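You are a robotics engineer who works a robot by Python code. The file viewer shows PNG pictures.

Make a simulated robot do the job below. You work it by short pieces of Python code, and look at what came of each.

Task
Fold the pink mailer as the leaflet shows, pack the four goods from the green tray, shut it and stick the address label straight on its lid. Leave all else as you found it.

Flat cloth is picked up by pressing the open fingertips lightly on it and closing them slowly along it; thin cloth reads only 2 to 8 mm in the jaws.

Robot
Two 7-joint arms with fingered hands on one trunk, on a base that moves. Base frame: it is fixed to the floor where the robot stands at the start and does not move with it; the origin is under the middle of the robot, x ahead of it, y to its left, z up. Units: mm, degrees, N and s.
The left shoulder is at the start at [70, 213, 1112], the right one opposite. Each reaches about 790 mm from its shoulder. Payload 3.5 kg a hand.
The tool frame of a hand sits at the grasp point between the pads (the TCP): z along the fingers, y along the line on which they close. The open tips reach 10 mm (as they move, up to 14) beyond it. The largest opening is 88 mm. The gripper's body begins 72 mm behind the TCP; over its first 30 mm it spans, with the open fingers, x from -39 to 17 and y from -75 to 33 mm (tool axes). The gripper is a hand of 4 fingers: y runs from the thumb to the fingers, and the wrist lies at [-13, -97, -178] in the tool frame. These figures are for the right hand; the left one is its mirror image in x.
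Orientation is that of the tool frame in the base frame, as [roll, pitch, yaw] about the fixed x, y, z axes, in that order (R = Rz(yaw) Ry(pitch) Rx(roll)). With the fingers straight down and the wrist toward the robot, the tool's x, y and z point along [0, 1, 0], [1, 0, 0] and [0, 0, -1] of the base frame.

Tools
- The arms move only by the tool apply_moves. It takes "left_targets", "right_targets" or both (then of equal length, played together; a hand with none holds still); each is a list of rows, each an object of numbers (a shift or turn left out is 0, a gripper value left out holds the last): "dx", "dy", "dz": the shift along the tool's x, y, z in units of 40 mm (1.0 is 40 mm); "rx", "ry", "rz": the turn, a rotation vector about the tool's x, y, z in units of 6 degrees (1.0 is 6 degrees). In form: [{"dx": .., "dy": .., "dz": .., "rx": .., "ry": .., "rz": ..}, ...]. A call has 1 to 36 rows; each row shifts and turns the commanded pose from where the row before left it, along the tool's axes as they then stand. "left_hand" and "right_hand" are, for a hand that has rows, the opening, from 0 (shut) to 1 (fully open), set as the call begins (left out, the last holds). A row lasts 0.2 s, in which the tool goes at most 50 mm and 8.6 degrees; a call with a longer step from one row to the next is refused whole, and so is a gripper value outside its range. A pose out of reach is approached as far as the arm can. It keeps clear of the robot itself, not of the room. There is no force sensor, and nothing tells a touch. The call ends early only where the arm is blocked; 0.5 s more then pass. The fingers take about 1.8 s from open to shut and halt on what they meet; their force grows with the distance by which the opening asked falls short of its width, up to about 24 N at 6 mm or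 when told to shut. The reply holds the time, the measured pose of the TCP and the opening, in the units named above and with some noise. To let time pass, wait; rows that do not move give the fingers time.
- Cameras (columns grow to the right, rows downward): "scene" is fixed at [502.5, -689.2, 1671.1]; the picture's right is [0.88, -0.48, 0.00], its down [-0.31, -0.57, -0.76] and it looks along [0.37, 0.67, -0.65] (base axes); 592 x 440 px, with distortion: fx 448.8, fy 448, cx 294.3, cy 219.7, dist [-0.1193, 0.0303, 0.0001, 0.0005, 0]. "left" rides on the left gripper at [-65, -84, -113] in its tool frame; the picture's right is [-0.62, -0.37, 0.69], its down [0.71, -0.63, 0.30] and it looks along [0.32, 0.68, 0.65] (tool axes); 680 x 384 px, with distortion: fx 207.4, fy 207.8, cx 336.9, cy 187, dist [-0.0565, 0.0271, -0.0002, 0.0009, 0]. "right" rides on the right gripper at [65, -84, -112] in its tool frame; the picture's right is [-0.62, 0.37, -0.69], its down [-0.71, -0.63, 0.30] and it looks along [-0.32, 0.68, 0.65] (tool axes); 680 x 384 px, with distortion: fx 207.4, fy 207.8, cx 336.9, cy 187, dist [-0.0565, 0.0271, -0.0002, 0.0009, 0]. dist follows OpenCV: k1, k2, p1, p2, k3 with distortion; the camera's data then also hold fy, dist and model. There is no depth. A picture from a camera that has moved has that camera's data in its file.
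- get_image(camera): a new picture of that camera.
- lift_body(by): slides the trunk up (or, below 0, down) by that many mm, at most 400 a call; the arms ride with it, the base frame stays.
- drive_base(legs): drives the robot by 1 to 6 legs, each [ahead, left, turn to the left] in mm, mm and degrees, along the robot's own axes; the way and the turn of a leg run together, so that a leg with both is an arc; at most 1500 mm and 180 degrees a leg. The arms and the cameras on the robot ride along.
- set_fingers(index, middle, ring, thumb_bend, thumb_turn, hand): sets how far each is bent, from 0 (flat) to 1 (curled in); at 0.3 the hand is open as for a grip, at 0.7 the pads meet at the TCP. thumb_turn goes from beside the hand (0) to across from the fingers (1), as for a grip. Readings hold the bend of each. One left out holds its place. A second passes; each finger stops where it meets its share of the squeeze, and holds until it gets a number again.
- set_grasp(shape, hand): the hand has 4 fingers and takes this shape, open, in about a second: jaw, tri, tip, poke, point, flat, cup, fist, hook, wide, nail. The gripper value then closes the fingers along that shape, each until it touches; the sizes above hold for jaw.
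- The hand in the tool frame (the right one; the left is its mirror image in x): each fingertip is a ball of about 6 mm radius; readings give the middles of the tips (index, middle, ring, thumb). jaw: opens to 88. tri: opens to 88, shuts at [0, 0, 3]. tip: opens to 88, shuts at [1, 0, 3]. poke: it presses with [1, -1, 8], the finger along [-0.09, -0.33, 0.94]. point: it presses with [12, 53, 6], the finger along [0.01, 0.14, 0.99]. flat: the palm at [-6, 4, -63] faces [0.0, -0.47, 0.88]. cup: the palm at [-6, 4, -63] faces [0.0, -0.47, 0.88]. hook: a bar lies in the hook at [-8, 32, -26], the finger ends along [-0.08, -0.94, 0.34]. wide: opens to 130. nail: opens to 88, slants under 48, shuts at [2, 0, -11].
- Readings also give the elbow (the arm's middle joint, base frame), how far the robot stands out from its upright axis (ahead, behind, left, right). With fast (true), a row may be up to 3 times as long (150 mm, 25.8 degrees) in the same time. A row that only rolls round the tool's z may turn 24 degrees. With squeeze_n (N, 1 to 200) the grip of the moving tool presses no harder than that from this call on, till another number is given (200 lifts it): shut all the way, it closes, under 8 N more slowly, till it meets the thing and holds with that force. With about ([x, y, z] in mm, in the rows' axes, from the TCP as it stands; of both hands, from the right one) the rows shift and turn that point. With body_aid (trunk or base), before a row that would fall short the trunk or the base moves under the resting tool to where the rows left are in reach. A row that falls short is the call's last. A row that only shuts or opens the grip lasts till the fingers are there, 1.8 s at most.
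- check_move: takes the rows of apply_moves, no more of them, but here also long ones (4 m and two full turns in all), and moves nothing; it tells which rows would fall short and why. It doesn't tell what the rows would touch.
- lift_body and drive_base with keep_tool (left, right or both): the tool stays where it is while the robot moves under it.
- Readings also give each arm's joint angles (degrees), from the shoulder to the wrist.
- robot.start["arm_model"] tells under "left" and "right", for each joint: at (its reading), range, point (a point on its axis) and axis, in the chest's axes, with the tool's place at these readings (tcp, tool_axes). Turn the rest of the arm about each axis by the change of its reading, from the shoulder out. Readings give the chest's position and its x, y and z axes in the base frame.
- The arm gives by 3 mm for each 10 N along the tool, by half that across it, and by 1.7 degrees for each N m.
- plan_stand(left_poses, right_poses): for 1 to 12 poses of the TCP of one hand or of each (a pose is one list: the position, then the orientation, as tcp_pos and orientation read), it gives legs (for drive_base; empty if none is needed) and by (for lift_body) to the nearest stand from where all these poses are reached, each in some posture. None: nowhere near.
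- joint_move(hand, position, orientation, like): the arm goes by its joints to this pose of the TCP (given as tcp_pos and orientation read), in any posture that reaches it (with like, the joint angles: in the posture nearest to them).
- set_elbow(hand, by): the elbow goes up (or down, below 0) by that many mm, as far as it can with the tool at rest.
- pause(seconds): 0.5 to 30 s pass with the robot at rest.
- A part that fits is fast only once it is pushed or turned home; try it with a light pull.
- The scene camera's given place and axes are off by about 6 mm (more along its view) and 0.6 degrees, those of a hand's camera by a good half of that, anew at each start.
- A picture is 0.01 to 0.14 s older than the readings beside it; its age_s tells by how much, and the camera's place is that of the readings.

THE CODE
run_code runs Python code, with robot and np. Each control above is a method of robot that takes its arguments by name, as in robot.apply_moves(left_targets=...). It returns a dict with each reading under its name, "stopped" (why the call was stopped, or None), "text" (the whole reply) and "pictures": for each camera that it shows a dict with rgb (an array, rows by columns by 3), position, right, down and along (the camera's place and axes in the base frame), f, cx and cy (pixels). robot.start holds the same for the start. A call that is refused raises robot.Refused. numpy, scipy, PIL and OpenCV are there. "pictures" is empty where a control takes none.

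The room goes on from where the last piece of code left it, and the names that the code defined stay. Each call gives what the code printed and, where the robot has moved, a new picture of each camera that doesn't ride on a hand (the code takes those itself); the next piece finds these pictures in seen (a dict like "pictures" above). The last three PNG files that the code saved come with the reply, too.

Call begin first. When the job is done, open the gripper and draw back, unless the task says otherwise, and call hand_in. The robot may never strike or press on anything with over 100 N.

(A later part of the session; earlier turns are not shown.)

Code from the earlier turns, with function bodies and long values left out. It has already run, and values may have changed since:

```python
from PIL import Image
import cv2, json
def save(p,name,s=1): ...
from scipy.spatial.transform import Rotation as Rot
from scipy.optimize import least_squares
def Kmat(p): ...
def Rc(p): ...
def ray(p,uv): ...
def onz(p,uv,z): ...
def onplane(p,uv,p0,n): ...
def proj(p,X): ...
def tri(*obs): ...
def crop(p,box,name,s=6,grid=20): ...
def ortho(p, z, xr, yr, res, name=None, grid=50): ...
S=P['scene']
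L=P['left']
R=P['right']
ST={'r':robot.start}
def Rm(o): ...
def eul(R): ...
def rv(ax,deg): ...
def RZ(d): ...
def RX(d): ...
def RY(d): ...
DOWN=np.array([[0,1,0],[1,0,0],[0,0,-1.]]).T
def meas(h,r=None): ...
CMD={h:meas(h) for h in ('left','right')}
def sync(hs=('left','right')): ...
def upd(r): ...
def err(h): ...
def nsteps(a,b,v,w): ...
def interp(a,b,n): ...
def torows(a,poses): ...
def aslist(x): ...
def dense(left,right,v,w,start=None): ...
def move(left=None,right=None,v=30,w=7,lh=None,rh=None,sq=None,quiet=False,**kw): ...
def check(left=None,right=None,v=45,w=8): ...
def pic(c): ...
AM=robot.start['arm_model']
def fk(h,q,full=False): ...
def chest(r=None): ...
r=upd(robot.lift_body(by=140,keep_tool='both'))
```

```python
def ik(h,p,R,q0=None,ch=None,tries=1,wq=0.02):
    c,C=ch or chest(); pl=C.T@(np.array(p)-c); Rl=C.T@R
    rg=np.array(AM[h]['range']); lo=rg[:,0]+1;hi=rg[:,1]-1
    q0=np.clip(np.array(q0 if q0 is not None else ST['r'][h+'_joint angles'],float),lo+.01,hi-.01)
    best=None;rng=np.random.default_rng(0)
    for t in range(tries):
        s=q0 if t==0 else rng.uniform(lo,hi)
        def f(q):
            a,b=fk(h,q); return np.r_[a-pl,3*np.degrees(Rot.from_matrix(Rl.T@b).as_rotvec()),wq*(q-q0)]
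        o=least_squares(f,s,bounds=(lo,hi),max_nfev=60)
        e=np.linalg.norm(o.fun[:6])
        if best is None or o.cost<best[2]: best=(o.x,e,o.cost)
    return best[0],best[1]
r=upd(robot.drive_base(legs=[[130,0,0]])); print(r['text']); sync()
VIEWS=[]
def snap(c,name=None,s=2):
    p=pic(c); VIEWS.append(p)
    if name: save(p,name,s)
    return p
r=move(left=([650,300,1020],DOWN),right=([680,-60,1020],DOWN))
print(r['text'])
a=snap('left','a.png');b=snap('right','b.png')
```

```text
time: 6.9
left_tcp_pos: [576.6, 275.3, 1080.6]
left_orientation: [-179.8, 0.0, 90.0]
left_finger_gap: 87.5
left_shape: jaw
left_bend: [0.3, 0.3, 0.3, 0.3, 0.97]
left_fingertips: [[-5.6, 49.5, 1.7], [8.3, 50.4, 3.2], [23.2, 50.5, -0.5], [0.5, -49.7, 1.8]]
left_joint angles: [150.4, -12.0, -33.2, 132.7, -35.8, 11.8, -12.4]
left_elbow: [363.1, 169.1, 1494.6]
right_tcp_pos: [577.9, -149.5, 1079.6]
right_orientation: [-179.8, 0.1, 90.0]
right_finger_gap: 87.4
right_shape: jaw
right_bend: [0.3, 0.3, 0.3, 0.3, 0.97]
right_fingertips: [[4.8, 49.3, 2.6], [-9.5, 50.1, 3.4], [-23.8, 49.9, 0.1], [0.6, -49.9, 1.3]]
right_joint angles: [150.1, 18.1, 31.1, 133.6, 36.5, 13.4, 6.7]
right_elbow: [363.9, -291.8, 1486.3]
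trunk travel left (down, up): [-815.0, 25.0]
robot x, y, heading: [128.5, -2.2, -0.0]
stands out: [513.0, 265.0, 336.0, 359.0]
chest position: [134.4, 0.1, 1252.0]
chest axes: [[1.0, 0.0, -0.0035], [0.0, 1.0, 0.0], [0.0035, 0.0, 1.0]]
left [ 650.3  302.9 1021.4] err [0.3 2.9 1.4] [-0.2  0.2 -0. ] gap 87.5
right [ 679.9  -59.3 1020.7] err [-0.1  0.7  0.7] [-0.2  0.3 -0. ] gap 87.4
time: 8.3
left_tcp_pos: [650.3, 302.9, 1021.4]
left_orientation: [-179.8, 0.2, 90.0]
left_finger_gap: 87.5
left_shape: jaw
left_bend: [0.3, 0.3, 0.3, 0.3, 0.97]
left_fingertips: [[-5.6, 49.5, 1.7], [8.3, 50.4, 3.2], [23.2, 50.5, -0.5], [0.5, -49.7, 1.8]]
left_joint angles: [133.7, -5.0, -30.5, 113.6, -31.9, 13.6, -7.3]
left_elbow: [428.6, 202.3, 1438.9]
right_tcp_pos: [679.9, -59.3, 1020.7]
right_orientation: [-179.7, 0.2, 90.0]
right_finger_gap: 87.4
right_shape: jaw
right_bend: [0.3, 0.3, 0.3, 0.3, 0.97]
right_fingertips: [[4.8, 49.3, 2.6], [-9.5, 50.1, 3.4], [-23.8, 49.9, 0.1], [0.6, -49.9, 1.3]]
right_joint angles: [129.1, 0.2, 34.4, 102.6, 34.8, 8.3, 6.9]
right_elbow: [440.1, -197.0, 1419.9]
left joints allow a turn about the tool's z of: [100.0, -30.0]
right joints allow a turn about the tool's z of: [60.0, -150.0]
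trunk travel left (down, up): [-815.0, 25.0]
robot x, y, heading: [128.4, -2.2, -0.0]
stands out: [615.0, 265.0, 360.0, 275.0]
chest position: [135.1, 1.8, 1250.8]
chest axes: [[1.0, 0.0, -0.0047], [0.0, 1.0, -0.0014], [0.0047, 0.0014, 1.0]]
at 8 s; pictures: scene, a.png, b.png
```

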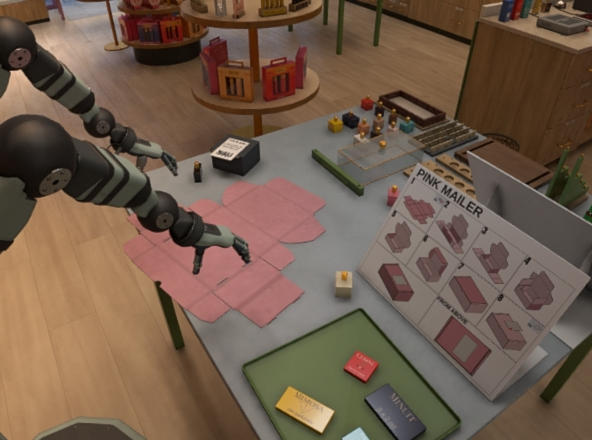

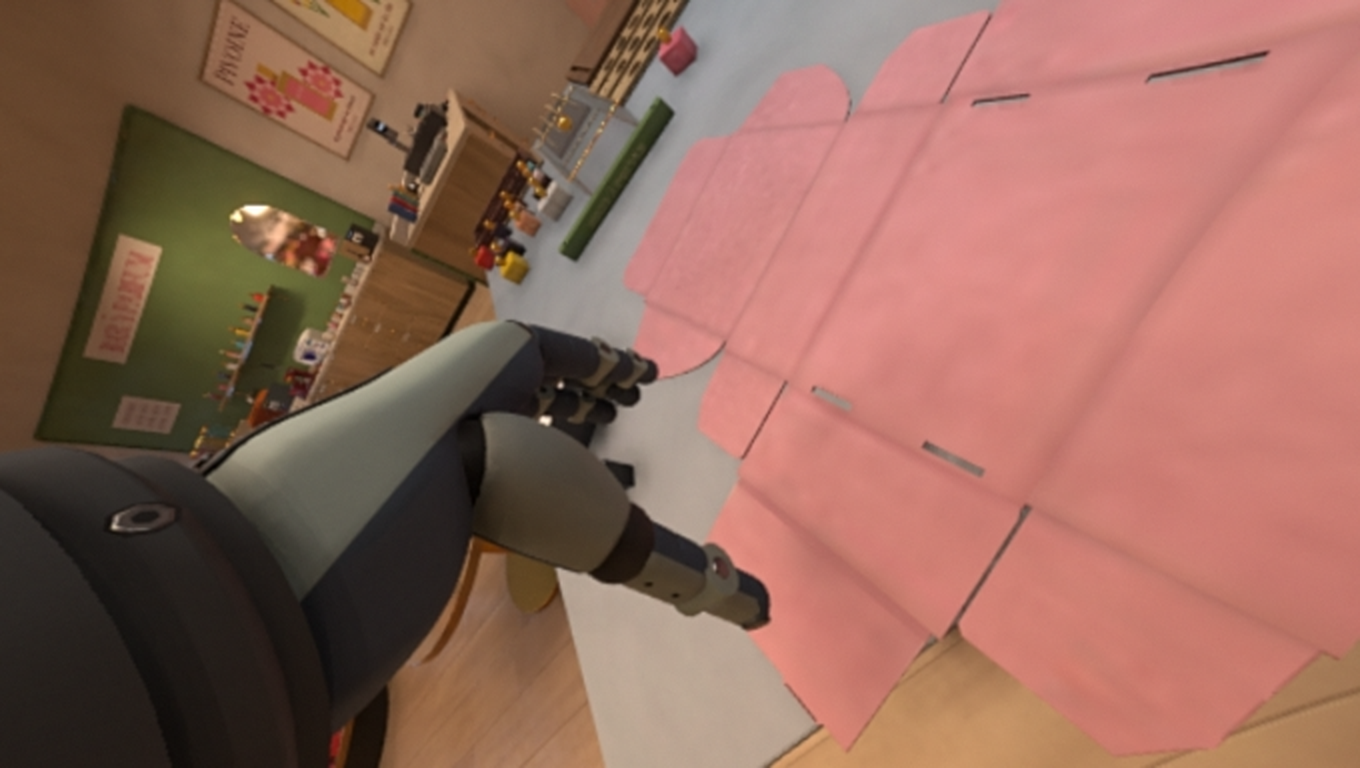

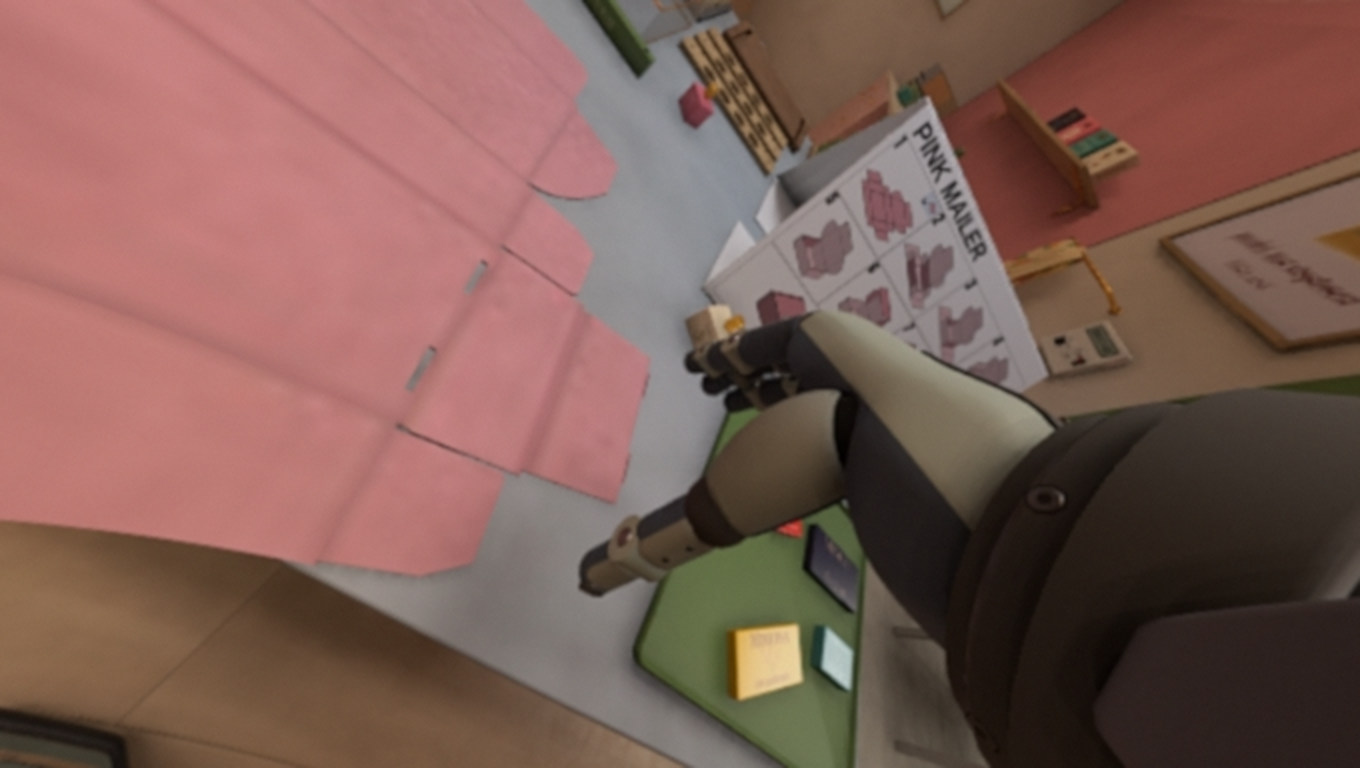

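```python
print(tri((S,(1046/2.5,408/2.5)),(b,(928/2,97/2)),(R,(932/2,14/2))))
print(tri((S,(1473/2.5,692/2.5)),(b,(1046/2,375/2)),(R,(1030/2,260/2))))
print(tri((S,(892/2.5,674/2.5)),(b,(706/2,288/2))))
T=RY(-20)@DOWN
print(check(right=([830,-400,1050],T)))
move(right=([760,-400,1050],T),left=([760,200,1000],DOWN))
c=snap('right','b.png');d=snap('left','a.png')
```

```text
(array([1148.2,  -90. , 1124.2]), [1.3, 6.2, 5.6])
(array([1179.3, -504.4, 1122.1]), [2.6, 1.7, 3.5])
(array([1000.3, -102.2,  869.7]), [3.3, 3.3])
every row is in reach
right fingertips at the last pose, as now bent (base frame): [[877.0, -396.0, 1066.0], [879.0, -410.0, 1065.0], [878.0, -424.0, 1068.0], [784.0, -401.0, 1033.0]]
left [ 760.7  200.2 1001.9] err [0.7 0.2 1.9] [-0.   0.2  0.1] gap 87.5
right [ 759.4 -401.4 1049.8] err [-0.6 -1.4 -0.2] [ 0.3 -0.1  0.1] gap 87.4
at 12 s; pictures: scene, b.png, a.png
```

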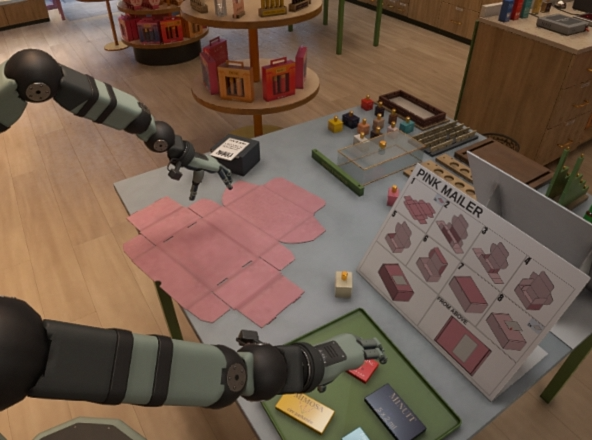

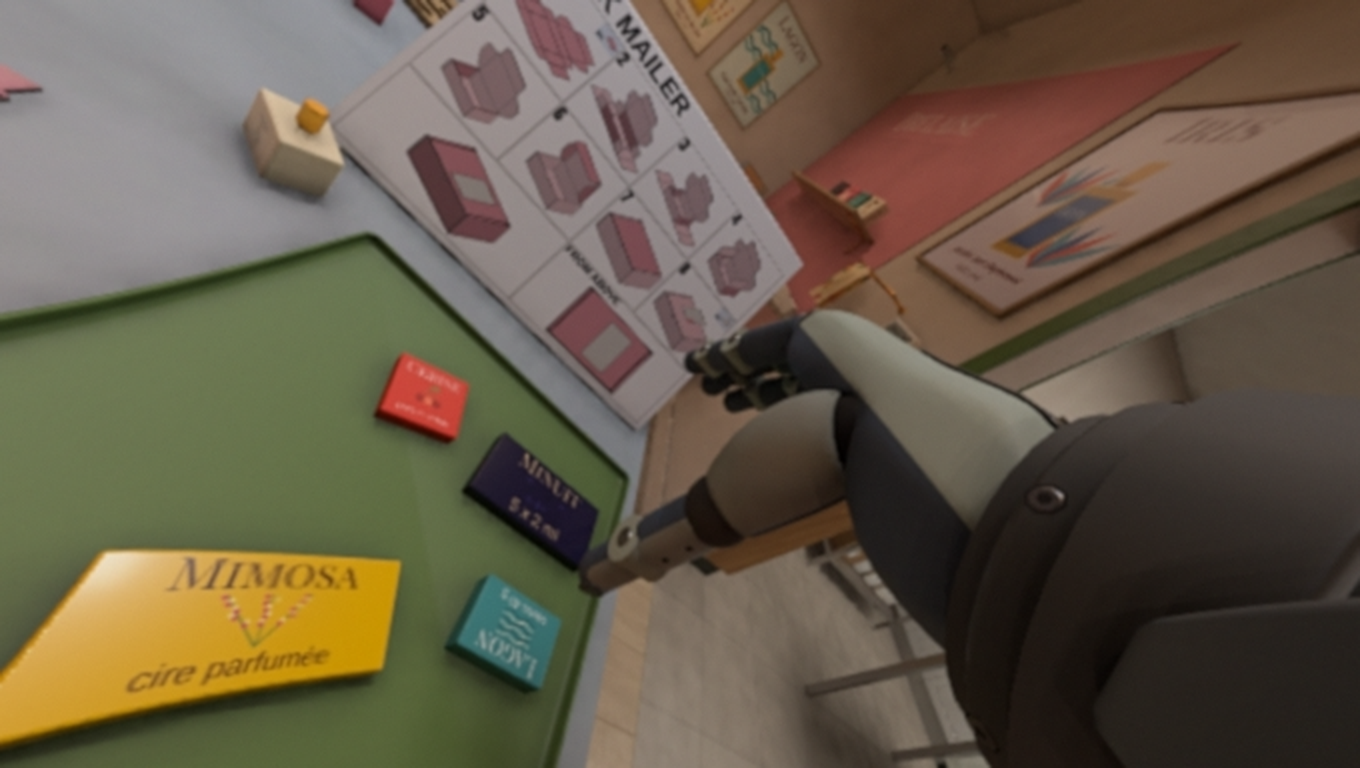

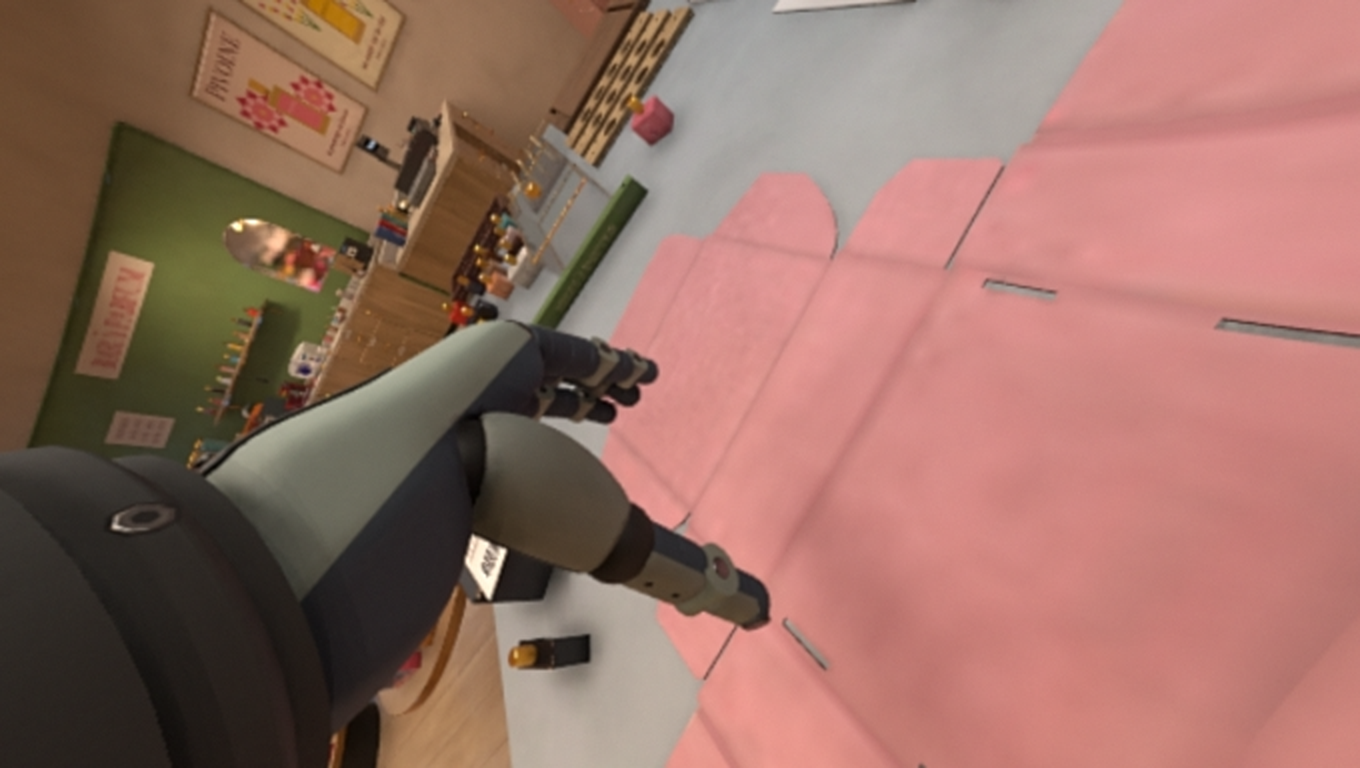

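```python
T=RZ(-35)@DOWN
print(check(right=([890,-380,1040],T)))
print(ik('right',[890,-380,1040],T))
move(left=([680,260,1000],RZ(-25)@DOWN),right=([860,-360,1040],T))
e=snap('right','b.png');f=snap('left')
def planeview(p,O,U,V,ur,vr,res,name=None):
    us=np.arange(ur[0],ur[1],res);vs=np.arange(vr[1],vr[0],-res)
    A,B=np.meshgrid(us,vs); Pn=np.array(O)+A.reshape(-1,1)*np.array(U)+B.reshape(-1,1)*np.array(V)
    c=(Pn-p['position'])@Rc(p); ok=c[:,2]>10
    xn=c[:,0]/c[:,2];yn=c[:,1]/c[:,2];r2=xn*xn+yn*yn;k1,k2,p1,p2,k3=p['dist']
    f=1+k1*r2+k2*r2*r2
    u=p['f']*(xn*f+2*p1*xn*yn+p2*(r2+2*xn*xn))+p['cx'];v=p['fy']*(yn*f+p1*(r2+2*yn*yn)+2*p2*xn*yn)+p['cy']
    u[~ok]=-9
    im=cv2.remap(p['rgb'],u.reshape(A.shape).astype('f'),v.reshape(A.shape).astype('f'),cv2.INTER_CUBIC)
    if name: Image.fromarray(im).save(name)
    return im
O=np.array([1010,-100,868.]);U=np.array([31,-414,0.]);U/=np.linalg.norm(U);V=np.array([140,10,256.]);V/=np.linalg.norm(V)
im=planeview(e,O,U,V,(-10,430),(-10,310),0.3,'a.png')
```

```text
right hand would fall short: row 1 (row 1: the arm is stretched; short by 16.0 mm and 5.0 degrees; no clear posture reaches the last pose from here; it does with the base 100.0 mm ahead and 0.0 to the left; with body_aid the robot looks for a place from which the rows are in reach)
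right fingertips at the last pose, as now bent (base frame): [[934.0, -404.0, 1039.0], [927.0, -416.0, 1038.0], [919.0, -428.0, 1041.0], [850.0, -352.0, 1040.0]]
(array([ 91.7,   9.5, -18.3,  11.3,   0.2, -43.6,  30.7]), np.float64(16.076410422435316))
left [681.  261.7 999.8] err [ 1.   1.7 -0.2] [-0.1 -0.3  0.1] gap 87.5
right [ 860.2 -360.7 1042.4] err [ 0.2 -0.7  2.4] [-0.1 -0.1 -0. ] gap 87.4
at 15 s; pictures: scene, b.png, a.png
```

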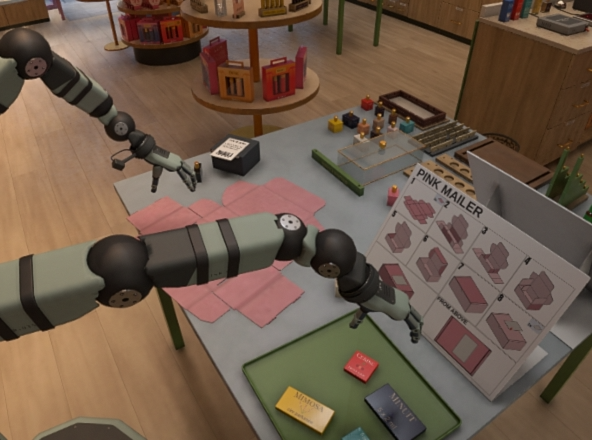

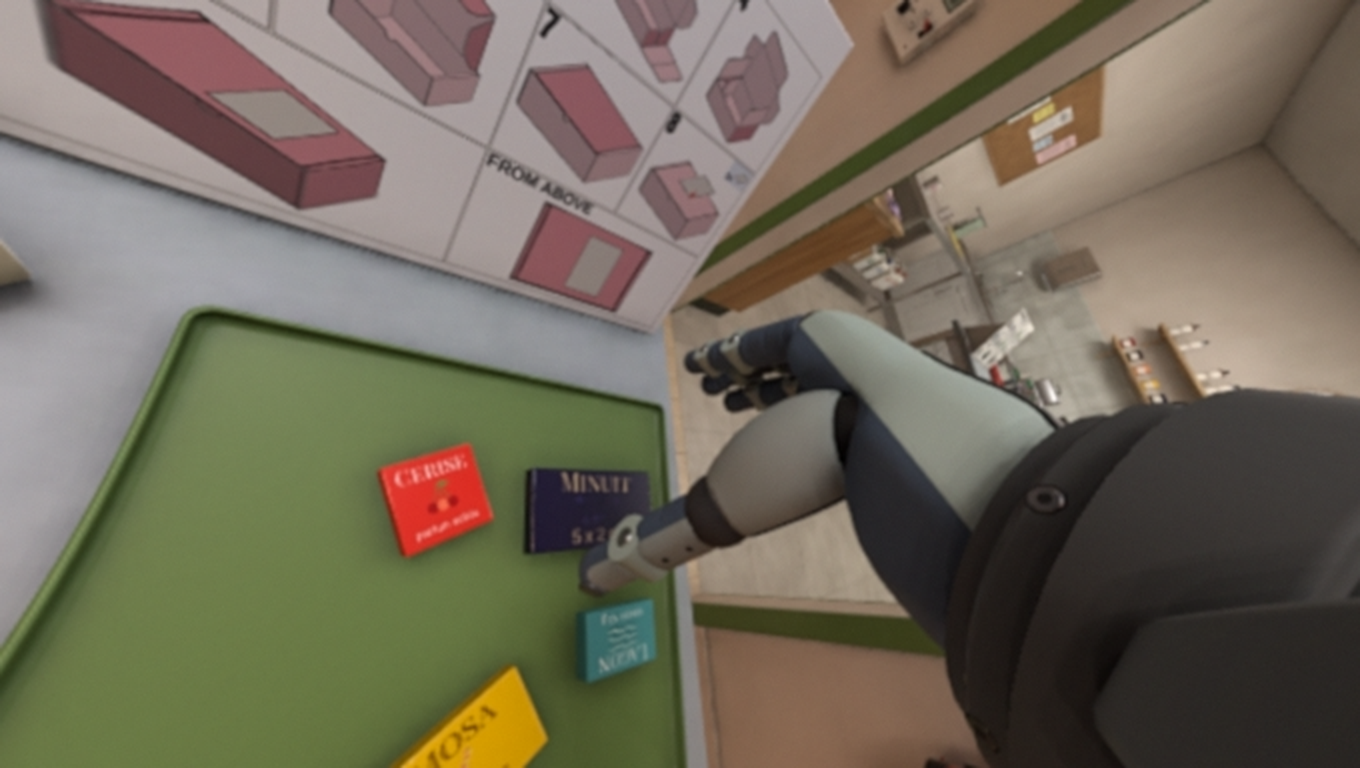

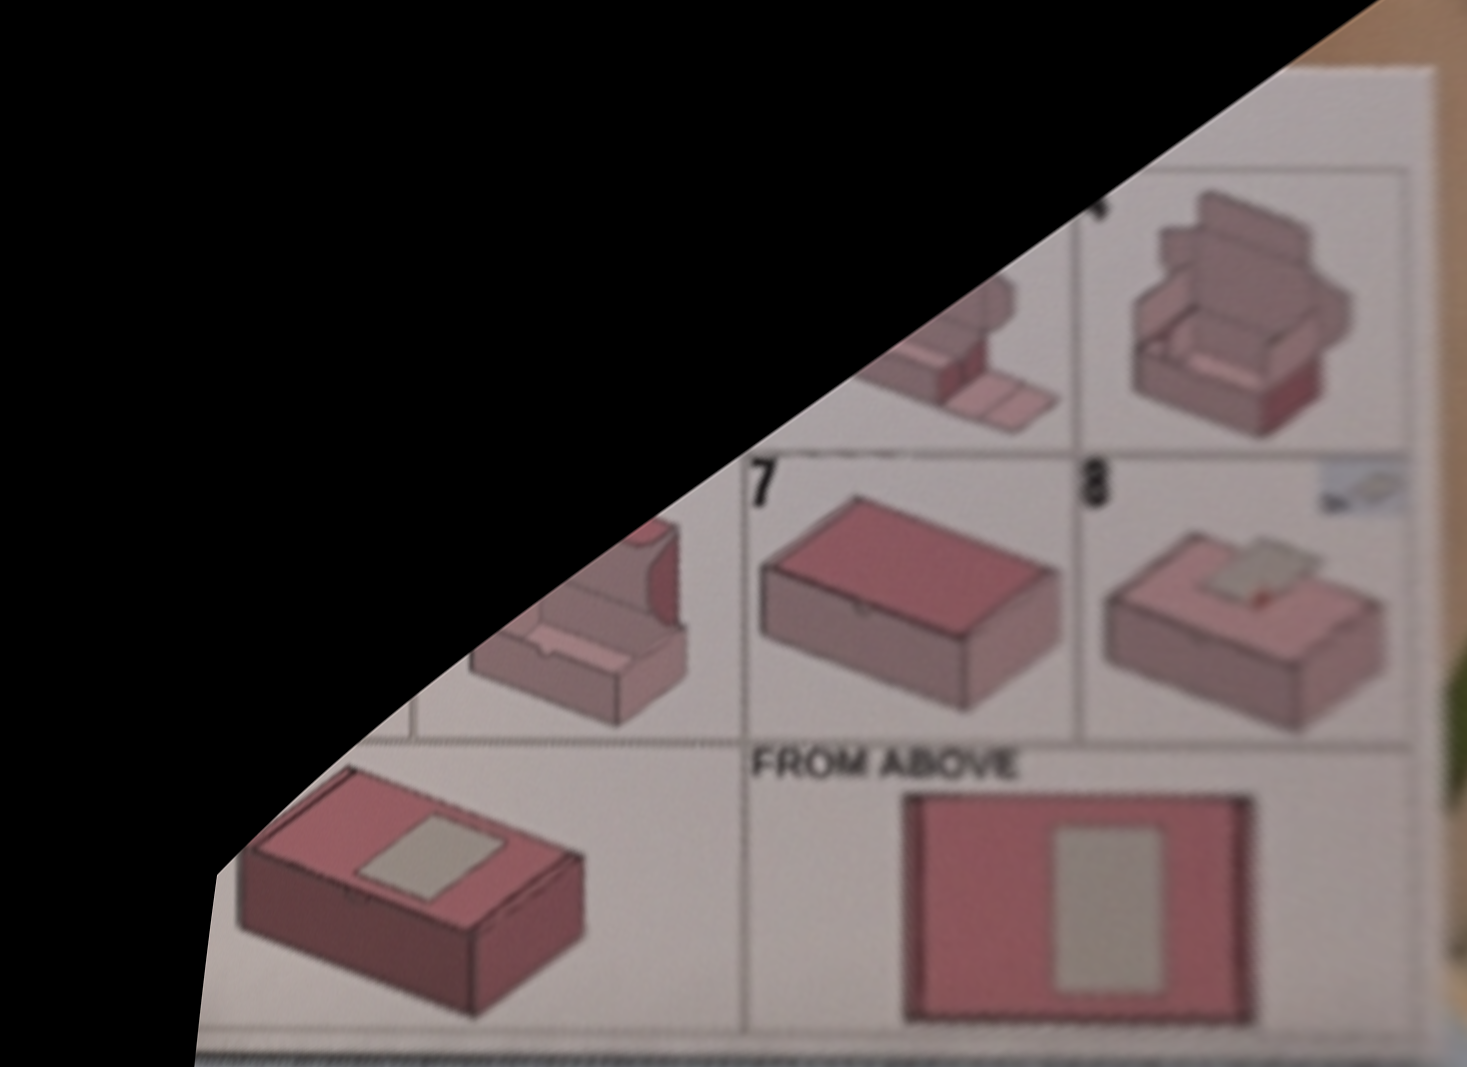

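```python
T=RZ(-10)@RY(-18)@DOWN
print(check(right=([900,-270,1090],T)))
move(right=[([860,-300,1080],T),([900,-270,1090],T)])
g=snap('right','b.png')
im=planeview(g,O,U,V,(-10,430),(-10,310),0.3,'a.png')
```

```text
every row is in reach
right fingertips at the last pose, as now bent (base frame): [[948.0, -273.0, 1105.0], [947.0, -287.0, 1104.0], [943.0, -301.0, 1107.0], [854.0, -262.0, 1075.0]]
right [ 900.5 -269.  1090.2] err [0.5 1.  0.2] [ 0.1 -0.2  0.1] gap 87.4
at 17 s; pictures: scene, b.png, a.png
```

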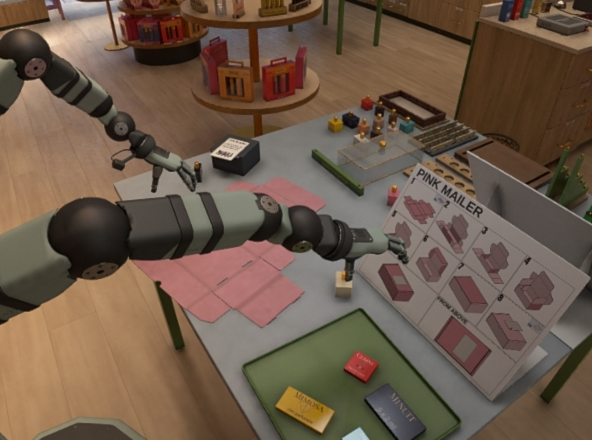

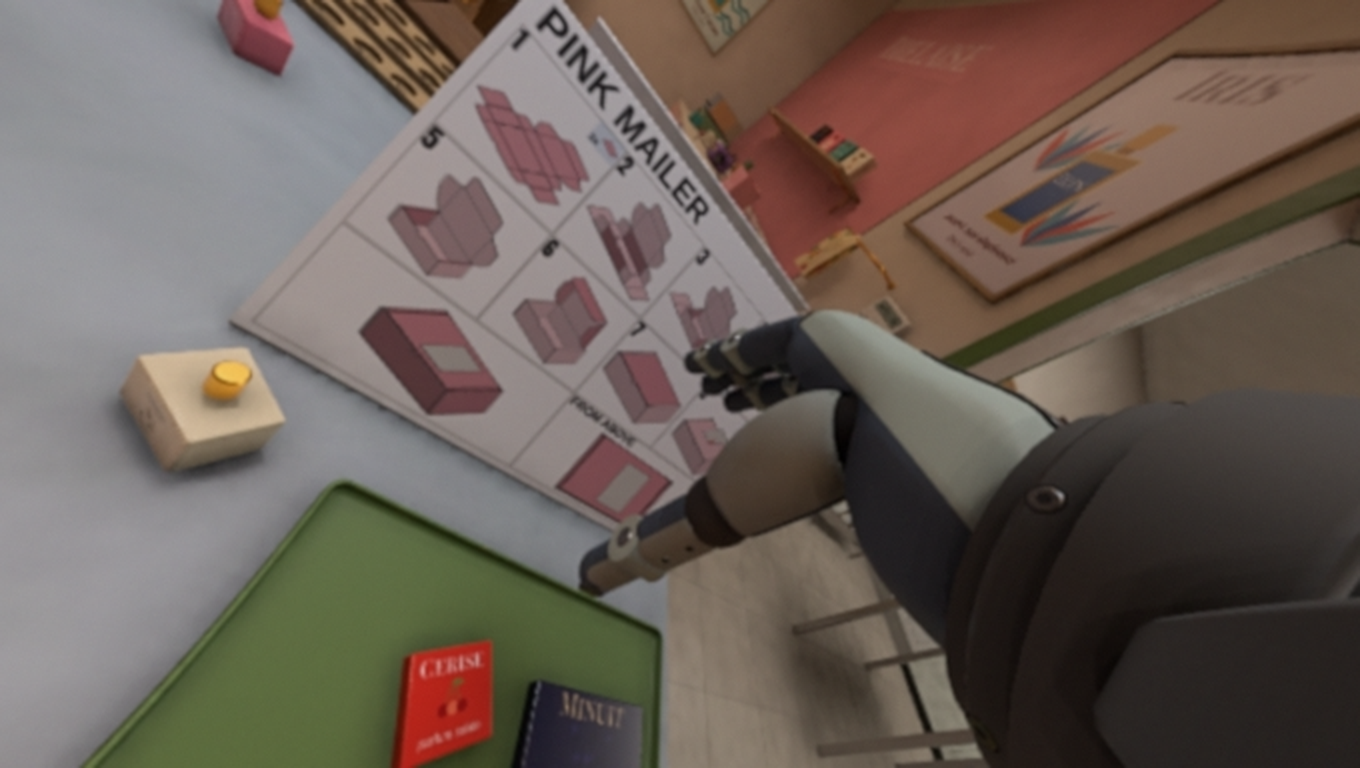

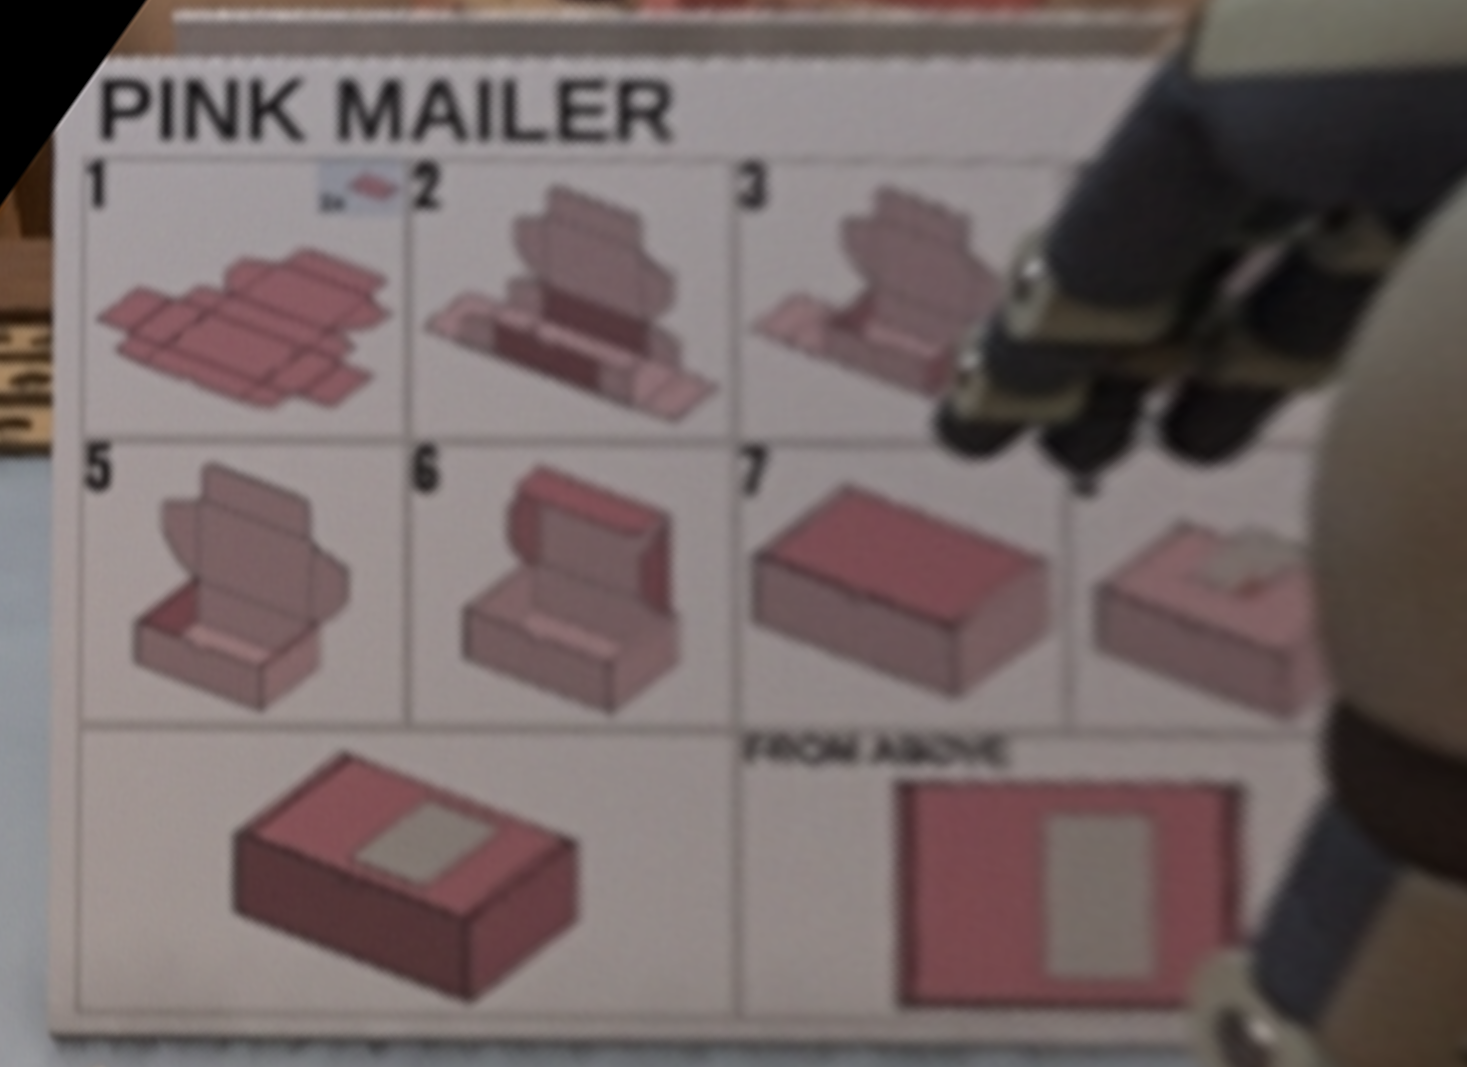

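```python
seq=[(([640,380,1020],RZ(-40)@DOWN),([780,-200,1020],RZ(15)@DOWN)),
     (([600,400,960],RZ(-10)@RY(-20)@DOWN),([640,-150,960],RZ(45)@DOWN)),
     (([720,420,1050],RZ(-50)@RY(-15)@DOWN),([600,-120,950],RZ(20)@RY(-25)@DOWN)),
     (([640,380,1020],RZ(20)@DOWN),([780,-50,980],RZ(50)@DOWN)),
     (([700,460,1020],RZ(0)@DOWN),([720,30,960],RZ(-10)@DOWN)),
     (([760,330,980],RZ(-20)@RX(15)@DOWN),([700,-150,1000],RZ(30)@RX(-15)@DOWN))]
move(right=([800,-230,1080],DOWN))
ims=[]
for l,r_ in seq:
    t=check(left=l,right=r_)
    if 'short' in t: print(t); continue
    move(left=l,right=r_)
    ims.append(np.hstack([snap('left')['rgb'],snap('right')['rgb']]))
Image.fromarray(np.vstack(ims[:3])).save('a.png');Image.fromarray(np.vstack(ims[3:])).save('b.png')
```

```text
right [ 800.3 -229.8 1081.4] err [0.3 0.2 1.4] [ 0.4 -0.1 -0.2] gap 87.7
left [ 641.2  381.5 1020.6] err [1.2 1.5 0.6] [ 0.1 -0.1  0.1] gap 87.5
right [ 781.1 -200.  1021. ] err [1.1 0.  1. ] [-0.2 -0.1 -0.1] gap 87.7
left [601.2 399.9 962. ] err [ 1.2 -0.1  2. ] [-0.3 -0.1  0.2] gap 87.5
right [ 641.2 -150.4  959.6] err [ 1.2 -0.4 -0.4] [-0.1 -0.2  0. ] gap 87.7
left [ 723.2  421.7 1051.7] err [3.2 1.7 1.7] [0.1 0.1 0.1] gap 87.5
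right [ 600.5 -119.2  951. ] err [0.5 0.8 1. ] [-0.  -0.2  0.3] gap 87.7
left [ 640.6  380.6 1022.5] err [0.6 0.6 2.5] [-0.1 -0.   0.3] gap 87.5
right [781.4 -49.7 979.3] err [ 1.4  0.3 -0.7] [-0.1  0.1  0.1] gap 87.7
left [ 701.5  462.1 1020.2] err [1.5 2.1 0.2] [-0.1 -0.   0.2] gap 87.5
right [721.2  30.9 962.5] err [1.2 0.9 2.5] [ 0.2 -0.2  0.1] gap 87.7
left [760.6 330.9 981.8] err [0.6 0.9 1.8] [-0.4  0.   0.2] gap 87.5
right [ 700.1 -150.7 1002.2] err [ 0.1 -0.7  2.2] [ 0.  -0.2  0.1] gap 87.7
at 33 s; pictures: scene, a.png, b.png
```

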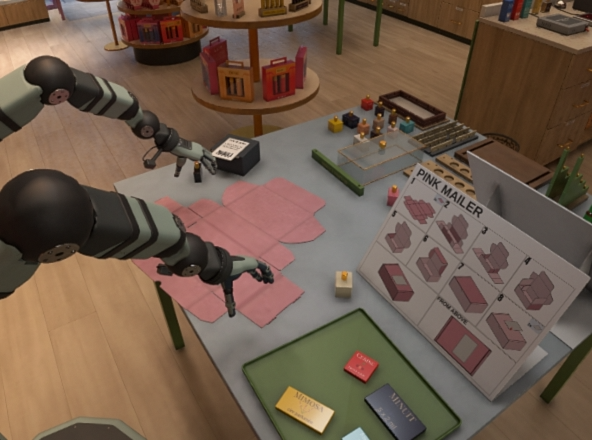

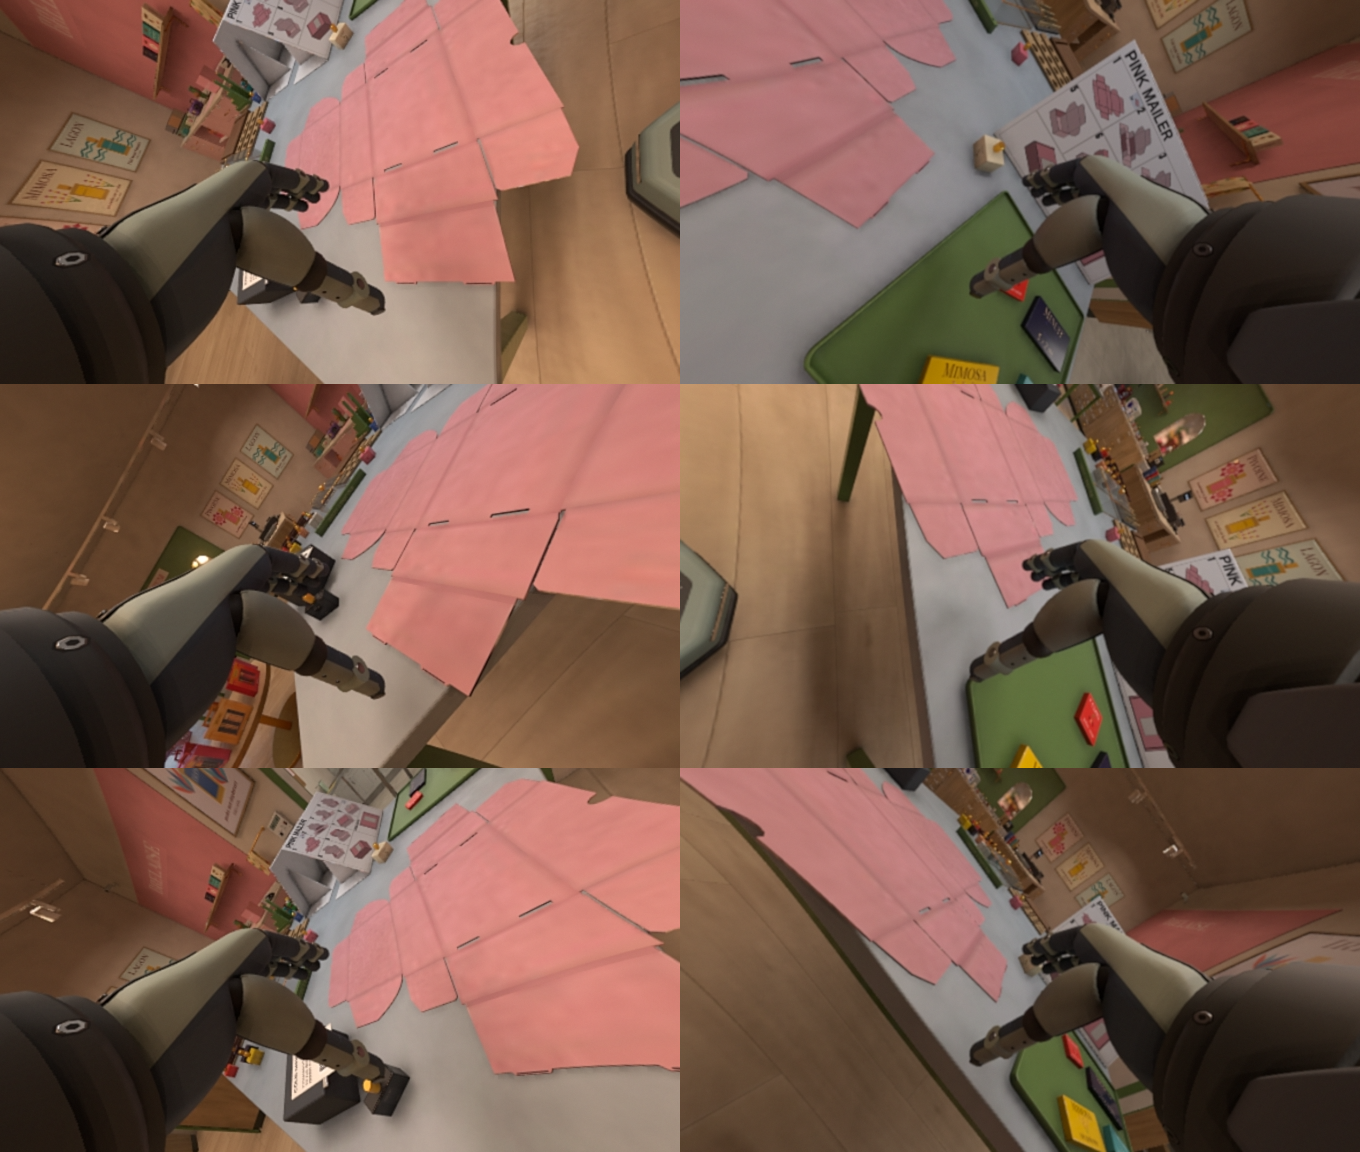

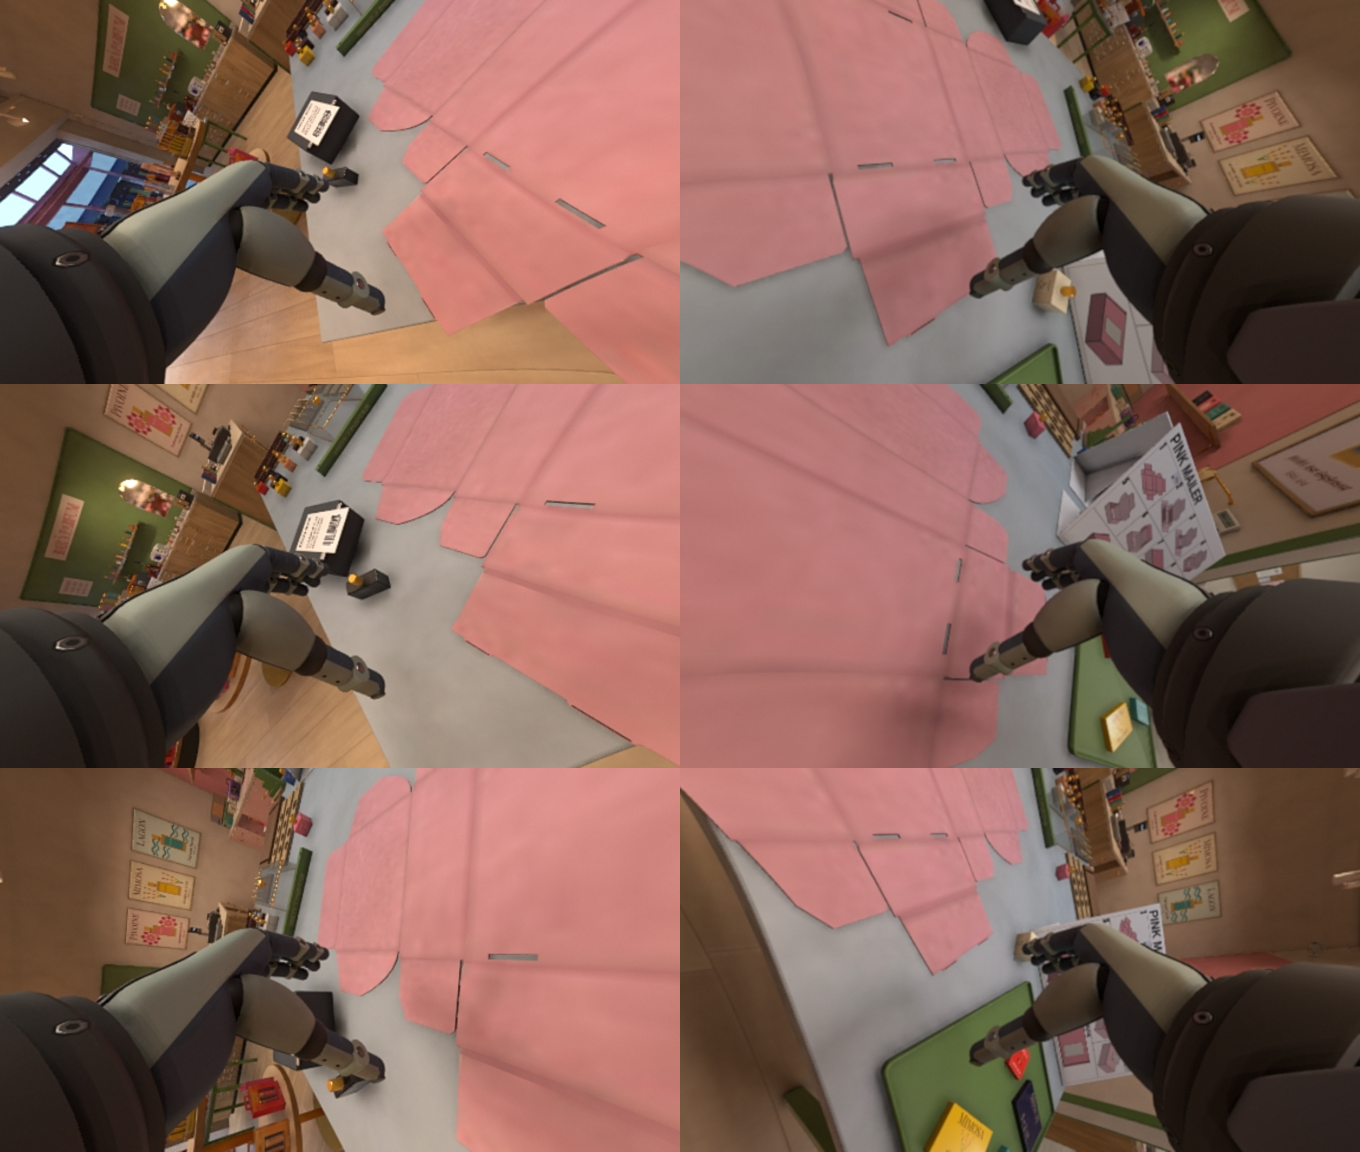

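```python
L['cam']='left';R['cam']='right';S['cam']='scene'
ALL=[L,R]+VIEWS
sift=cv2.SIFT_create(contrastThreshold=0.02)
def handmask(cam):
    m=np.full((384,680),255,np.uint8)
    poly=np.array([[0,215],[95,215],[245,150],[275,152],[335,172],[335,205],[310,225],[345,255],[395,285],[392,325],[340,315],[240,275],[205,384],[0,384]])
    if cam=='right': poly=np.c_[670-poly[:,0],poly[:,1]-8]; poly[poly[:,0]>=670,0]=680; poly[poly[:,1]>370,1]=384; poly[0,1]=185;poly[1,1]=185
    cv2.fillPoly(m,[poly],0); return m
def feats(p):
    g=cv2.cvtColor(p['rgb'],cv2.COLOR_RGB2GRAY); g=cv2.resize(g,None,fx=2,fy=2,interpolation=cv2.INTER_CUBIC)
    m=None if p['cam']=='scene' else cv2.resize(handmask(p['cam']),None,fx=2,fy=2)
    k,d=sift.detectAndCompute(g,m); uv=np.array([x.pt for x in k]); return (uv-0.25+0.5)/2-0.5,d
FE=[feats(p) for p in ALL]
def normed(p,uv): return cv2.undistortPointsIter(uv[:,None].astype(float),Kmat(p),np.array(p['dist'],float),None,None,(3,50,1e-9))[:,0]
NN=[normed(p,f[0]) for p,f in zip(ALL,FE)]
bf=cv2.BFMatcher()
MT=[]
for i in range(len(ALL)):
    for j in range(i):
        for m,n in bf.knnMatch(FE[i][1],FE[j][1],k=2):
            if m.distance<0.72*n.distance: MT.append((i,j,*NN[i][m.queryIdx],*NN[j][m.trainIdx]))
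MT=np.array(MT);I=MT[:,0].astype(int);J=MT[:,1].astype(int)
cidx=np.array([0 if p['cam']=='left' else 1 for p in ALL])
R0=np.array([Rc(p) for p in ALL]);P0=np.array([p['position'] for p in ALL])
def poses(x):
    xc=x[:12].reshape(2,6)[cidx]+x[12:].reshape(-1,6)
    return R0@Rot.from_rotvec(np.radians(xc[:,3:])).as_matrix(),P0+np.einsum('nij,nj->ni',R0,xc[:,:3])
def epi(x):
    Rr,Pp=poses(x)
    a=np.einsum('nij,nj->ni',Rr[I],np.c_[MT[:,2:4],np.ones(len(MT))]);b=np.einsum('nij,nj->ni',Rr[J],np.c_[MT[:,4:6],np.ones(len(MT))])
    t=Pp[J]-Pp[I]; la=np.cross(t,b);lb=np.cross(t,a)
    e=np.sum(a*la,1); la=np.einsum('nji,nj->ni',Rr[I],la);lb=np.einsum('nji,nj->ni',Rr[J],lb)
    return 207*e/np.sqrt((la[:,:2]**2).sum(1)+(lb[:,:2]**2).sum(1))
x=np.zeros(12+6*len(ALL)); e0=epi(x); ok=abs(e0)<5
print(len(MT),ok.sum(),np.median(abs(e0[ok])))
sig=np.r_[[3,3,3,.4,.4,.4]*2,[.4,.4,.4,.08,.08,.08]*len(ALL)]
for it in range(2):
    o=least_squares(lambda x:np.r_[epi(x)[ok]/.4,x/sig],x,loss='soft_l1');x=o.x;e0=epi(x);ok=abs(e0)<1.0
    print(ok.sum(),np.median(abs(e0[ok])))
with np.printoptions(precision=2):
    print(x[:12].reshape(2,6)); print(np.sqrt(np.diag(np.linalg.inv(o.jac.T@o.jac)))[:12]); print(x[12:].reshape(-1,6).std(0))
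XB=x
```

```text
9946 7106 0.6449952012654625
6516 0.1584731355767169
6511 0.15370135912182584
[[ 3.49 -3.28  1.4  -0.01  0.51  0.11]
 [-0.95  0.15 -8.12 -0.03 -0.26 -0.1 ]]
[0.88 0.56 0.74 0.06 0.06 0.05 0.79 0.62 0.78 0.06 0.06 0.06]
[0.49 0.48 0.56 0.07 0.05 0.06]
at 33 s; pictures: none, as the robot has not moved
```

```python
CAL={'left':XB[:6].copy(),'right':XB[6:12].copy(),'scene':np.zeros(6)}
def fix(p,x=None):
    q=dict(p); raw=p.get('raw') or (Rc(p),np.array(p['position'],float)); q['raw']=raw
    x=CAL[p['cam']] if x is None else x
    Rr=raw[0]@Rot.from_rotvec(np.radians(x[3:])).as_matrix()
    q['position']=raw[1]+raw[0]@x[:3]; q['right'],q['down'],q['along']=Rr.T; return q
AF=[fix(p,XB[:12].reshape(2,6)[cidx[i]]+XB[12:].reshape(-1,6)[i]) for i,p in enumerate(ALL)]
def pic(c):
    r=robot.get_image(camera=c); p=r['pictures'][c]; p['cam']=c
    if c!='scene': p['tool']=meas(c)
    return fix(p)
def redmap(p):
    im=p['rgb'].astype('f'); v=(im[...,0]-im[...,1])/(im.sum(2)+20)*3
    m=handmask(p['cam']) if p['cam']!='scene' else np.full(v.shape,255,np.uint8)
    q=dict(p); q['rgb']=np.dstack([v,m/255.,cv2.cvtColor(p['rgb'],cv2.COLOR_RGB2GRAY)/255.]).astype('f'); return q
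RM=[redmap(p) for p in AF]
for z in [856,858,860,861,862,863,864,866,868]:
    st=np.array([ortho(p,z,(640,1100),(-160,440),1.5,grid=0) for p in RM])
    w=(st[...,1]>.98)*1.; v=np.clip((st[...,0]-.1)/.25,0,1)
    mu=(v*w).sum(0)/(w.sum(0)+1e-6); print(z,round(float((((v-mu)**2)*w).sum()/w.sum()*1000),3))
```

```text
856 9.536
858 6.412
860 4.183
861 3.678
862 3.65
863 4.083
864 4.922
866 7.469
868 10.671
at 33 s; pictures: none, as the robot has not moved
```

```python
def masked(p):
    q=dict(p); m=handmask(p['cam']) if p['cam']!='scene' else np.full(p['rgb'].shape[:2],255,np.uint8)
    m=m.copy(); m[:2]=0;m[-2:]=0;m[:,:2]=0;m[:,-2:]=0
    q['rgb']=np.dstack([p['rgb'],m]); return q
def mosaic(ps,O,yaw,ur,vr,res,name=None,grid=50):
    Fw=RZ(yaw)@[1,0,0];Rt=RZ(yaw)@[0,-1,0]
    acc=0;W=0
    A,B=np.meshgrid(np.arange(ur[0],ur[1],res),np.arange(vr[1],vr[0],-res)); Pn=np.array(O)+A[...,None]*Rt+B[...,None]*Fw
    for p in ps:
        im=planeview(masked(p),O,Rt,Fw,ur,vr,res).astype('f'); d=Pn-p['position']; dist=np.linalg.norm(d,axis=2)
        w=(im[...,3]>250)*(abs(d[...,2])/dist**3*p['f']**2)**3
        acc=acc+im[...,:3]*w[...,None];W=W+w
    im=(acc/(W[...,None]+1e-30)).clip(0,255).astype(np.uint8)
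    if grid:
        for u in range(int(np.ceil(ur[0]/grid))*grid,int(ur[1]),grid):
            X=int(round((u-ur[0])/res)); cv2.putText(im,str(u),(X+2,12),0,.45,(255,255,0),1)
            for v in range(int(np.ceil(vr[0]/grid))*grid,int(vr[1]),grid):
                Y=int(round((vr[1]-v)/res)); cv2.drawMarker(im,(X,Y),(0,0,255),cv2.MARKER_CROSS,7); cv2.putText(im,str(v),(2,Y-2),0,.45,(255,255,0),1)
    if name: Image.fromarray(im).save(name)
    return im
im=mosaic(AF,[725,148,861.5],18,(-320,320),(-180,400),0.5,'a.png')
# scene camera alignment
st=np.array([ortho(p,861.5,(520,1120),(-160,440),1.5,grid=0) for p in RM]); w=(st[...,1]>.98)*1.; v=np.clip((st[...,0]-.1)/.25,0,1)
ref=(v*w).sum(0)/(w.sum(0)+1e-6)
Image.fromarray((ref*255).astype(np.uint8)).save('b.png')
```

```text
at 33 s; pictures: a.png, b.png
```

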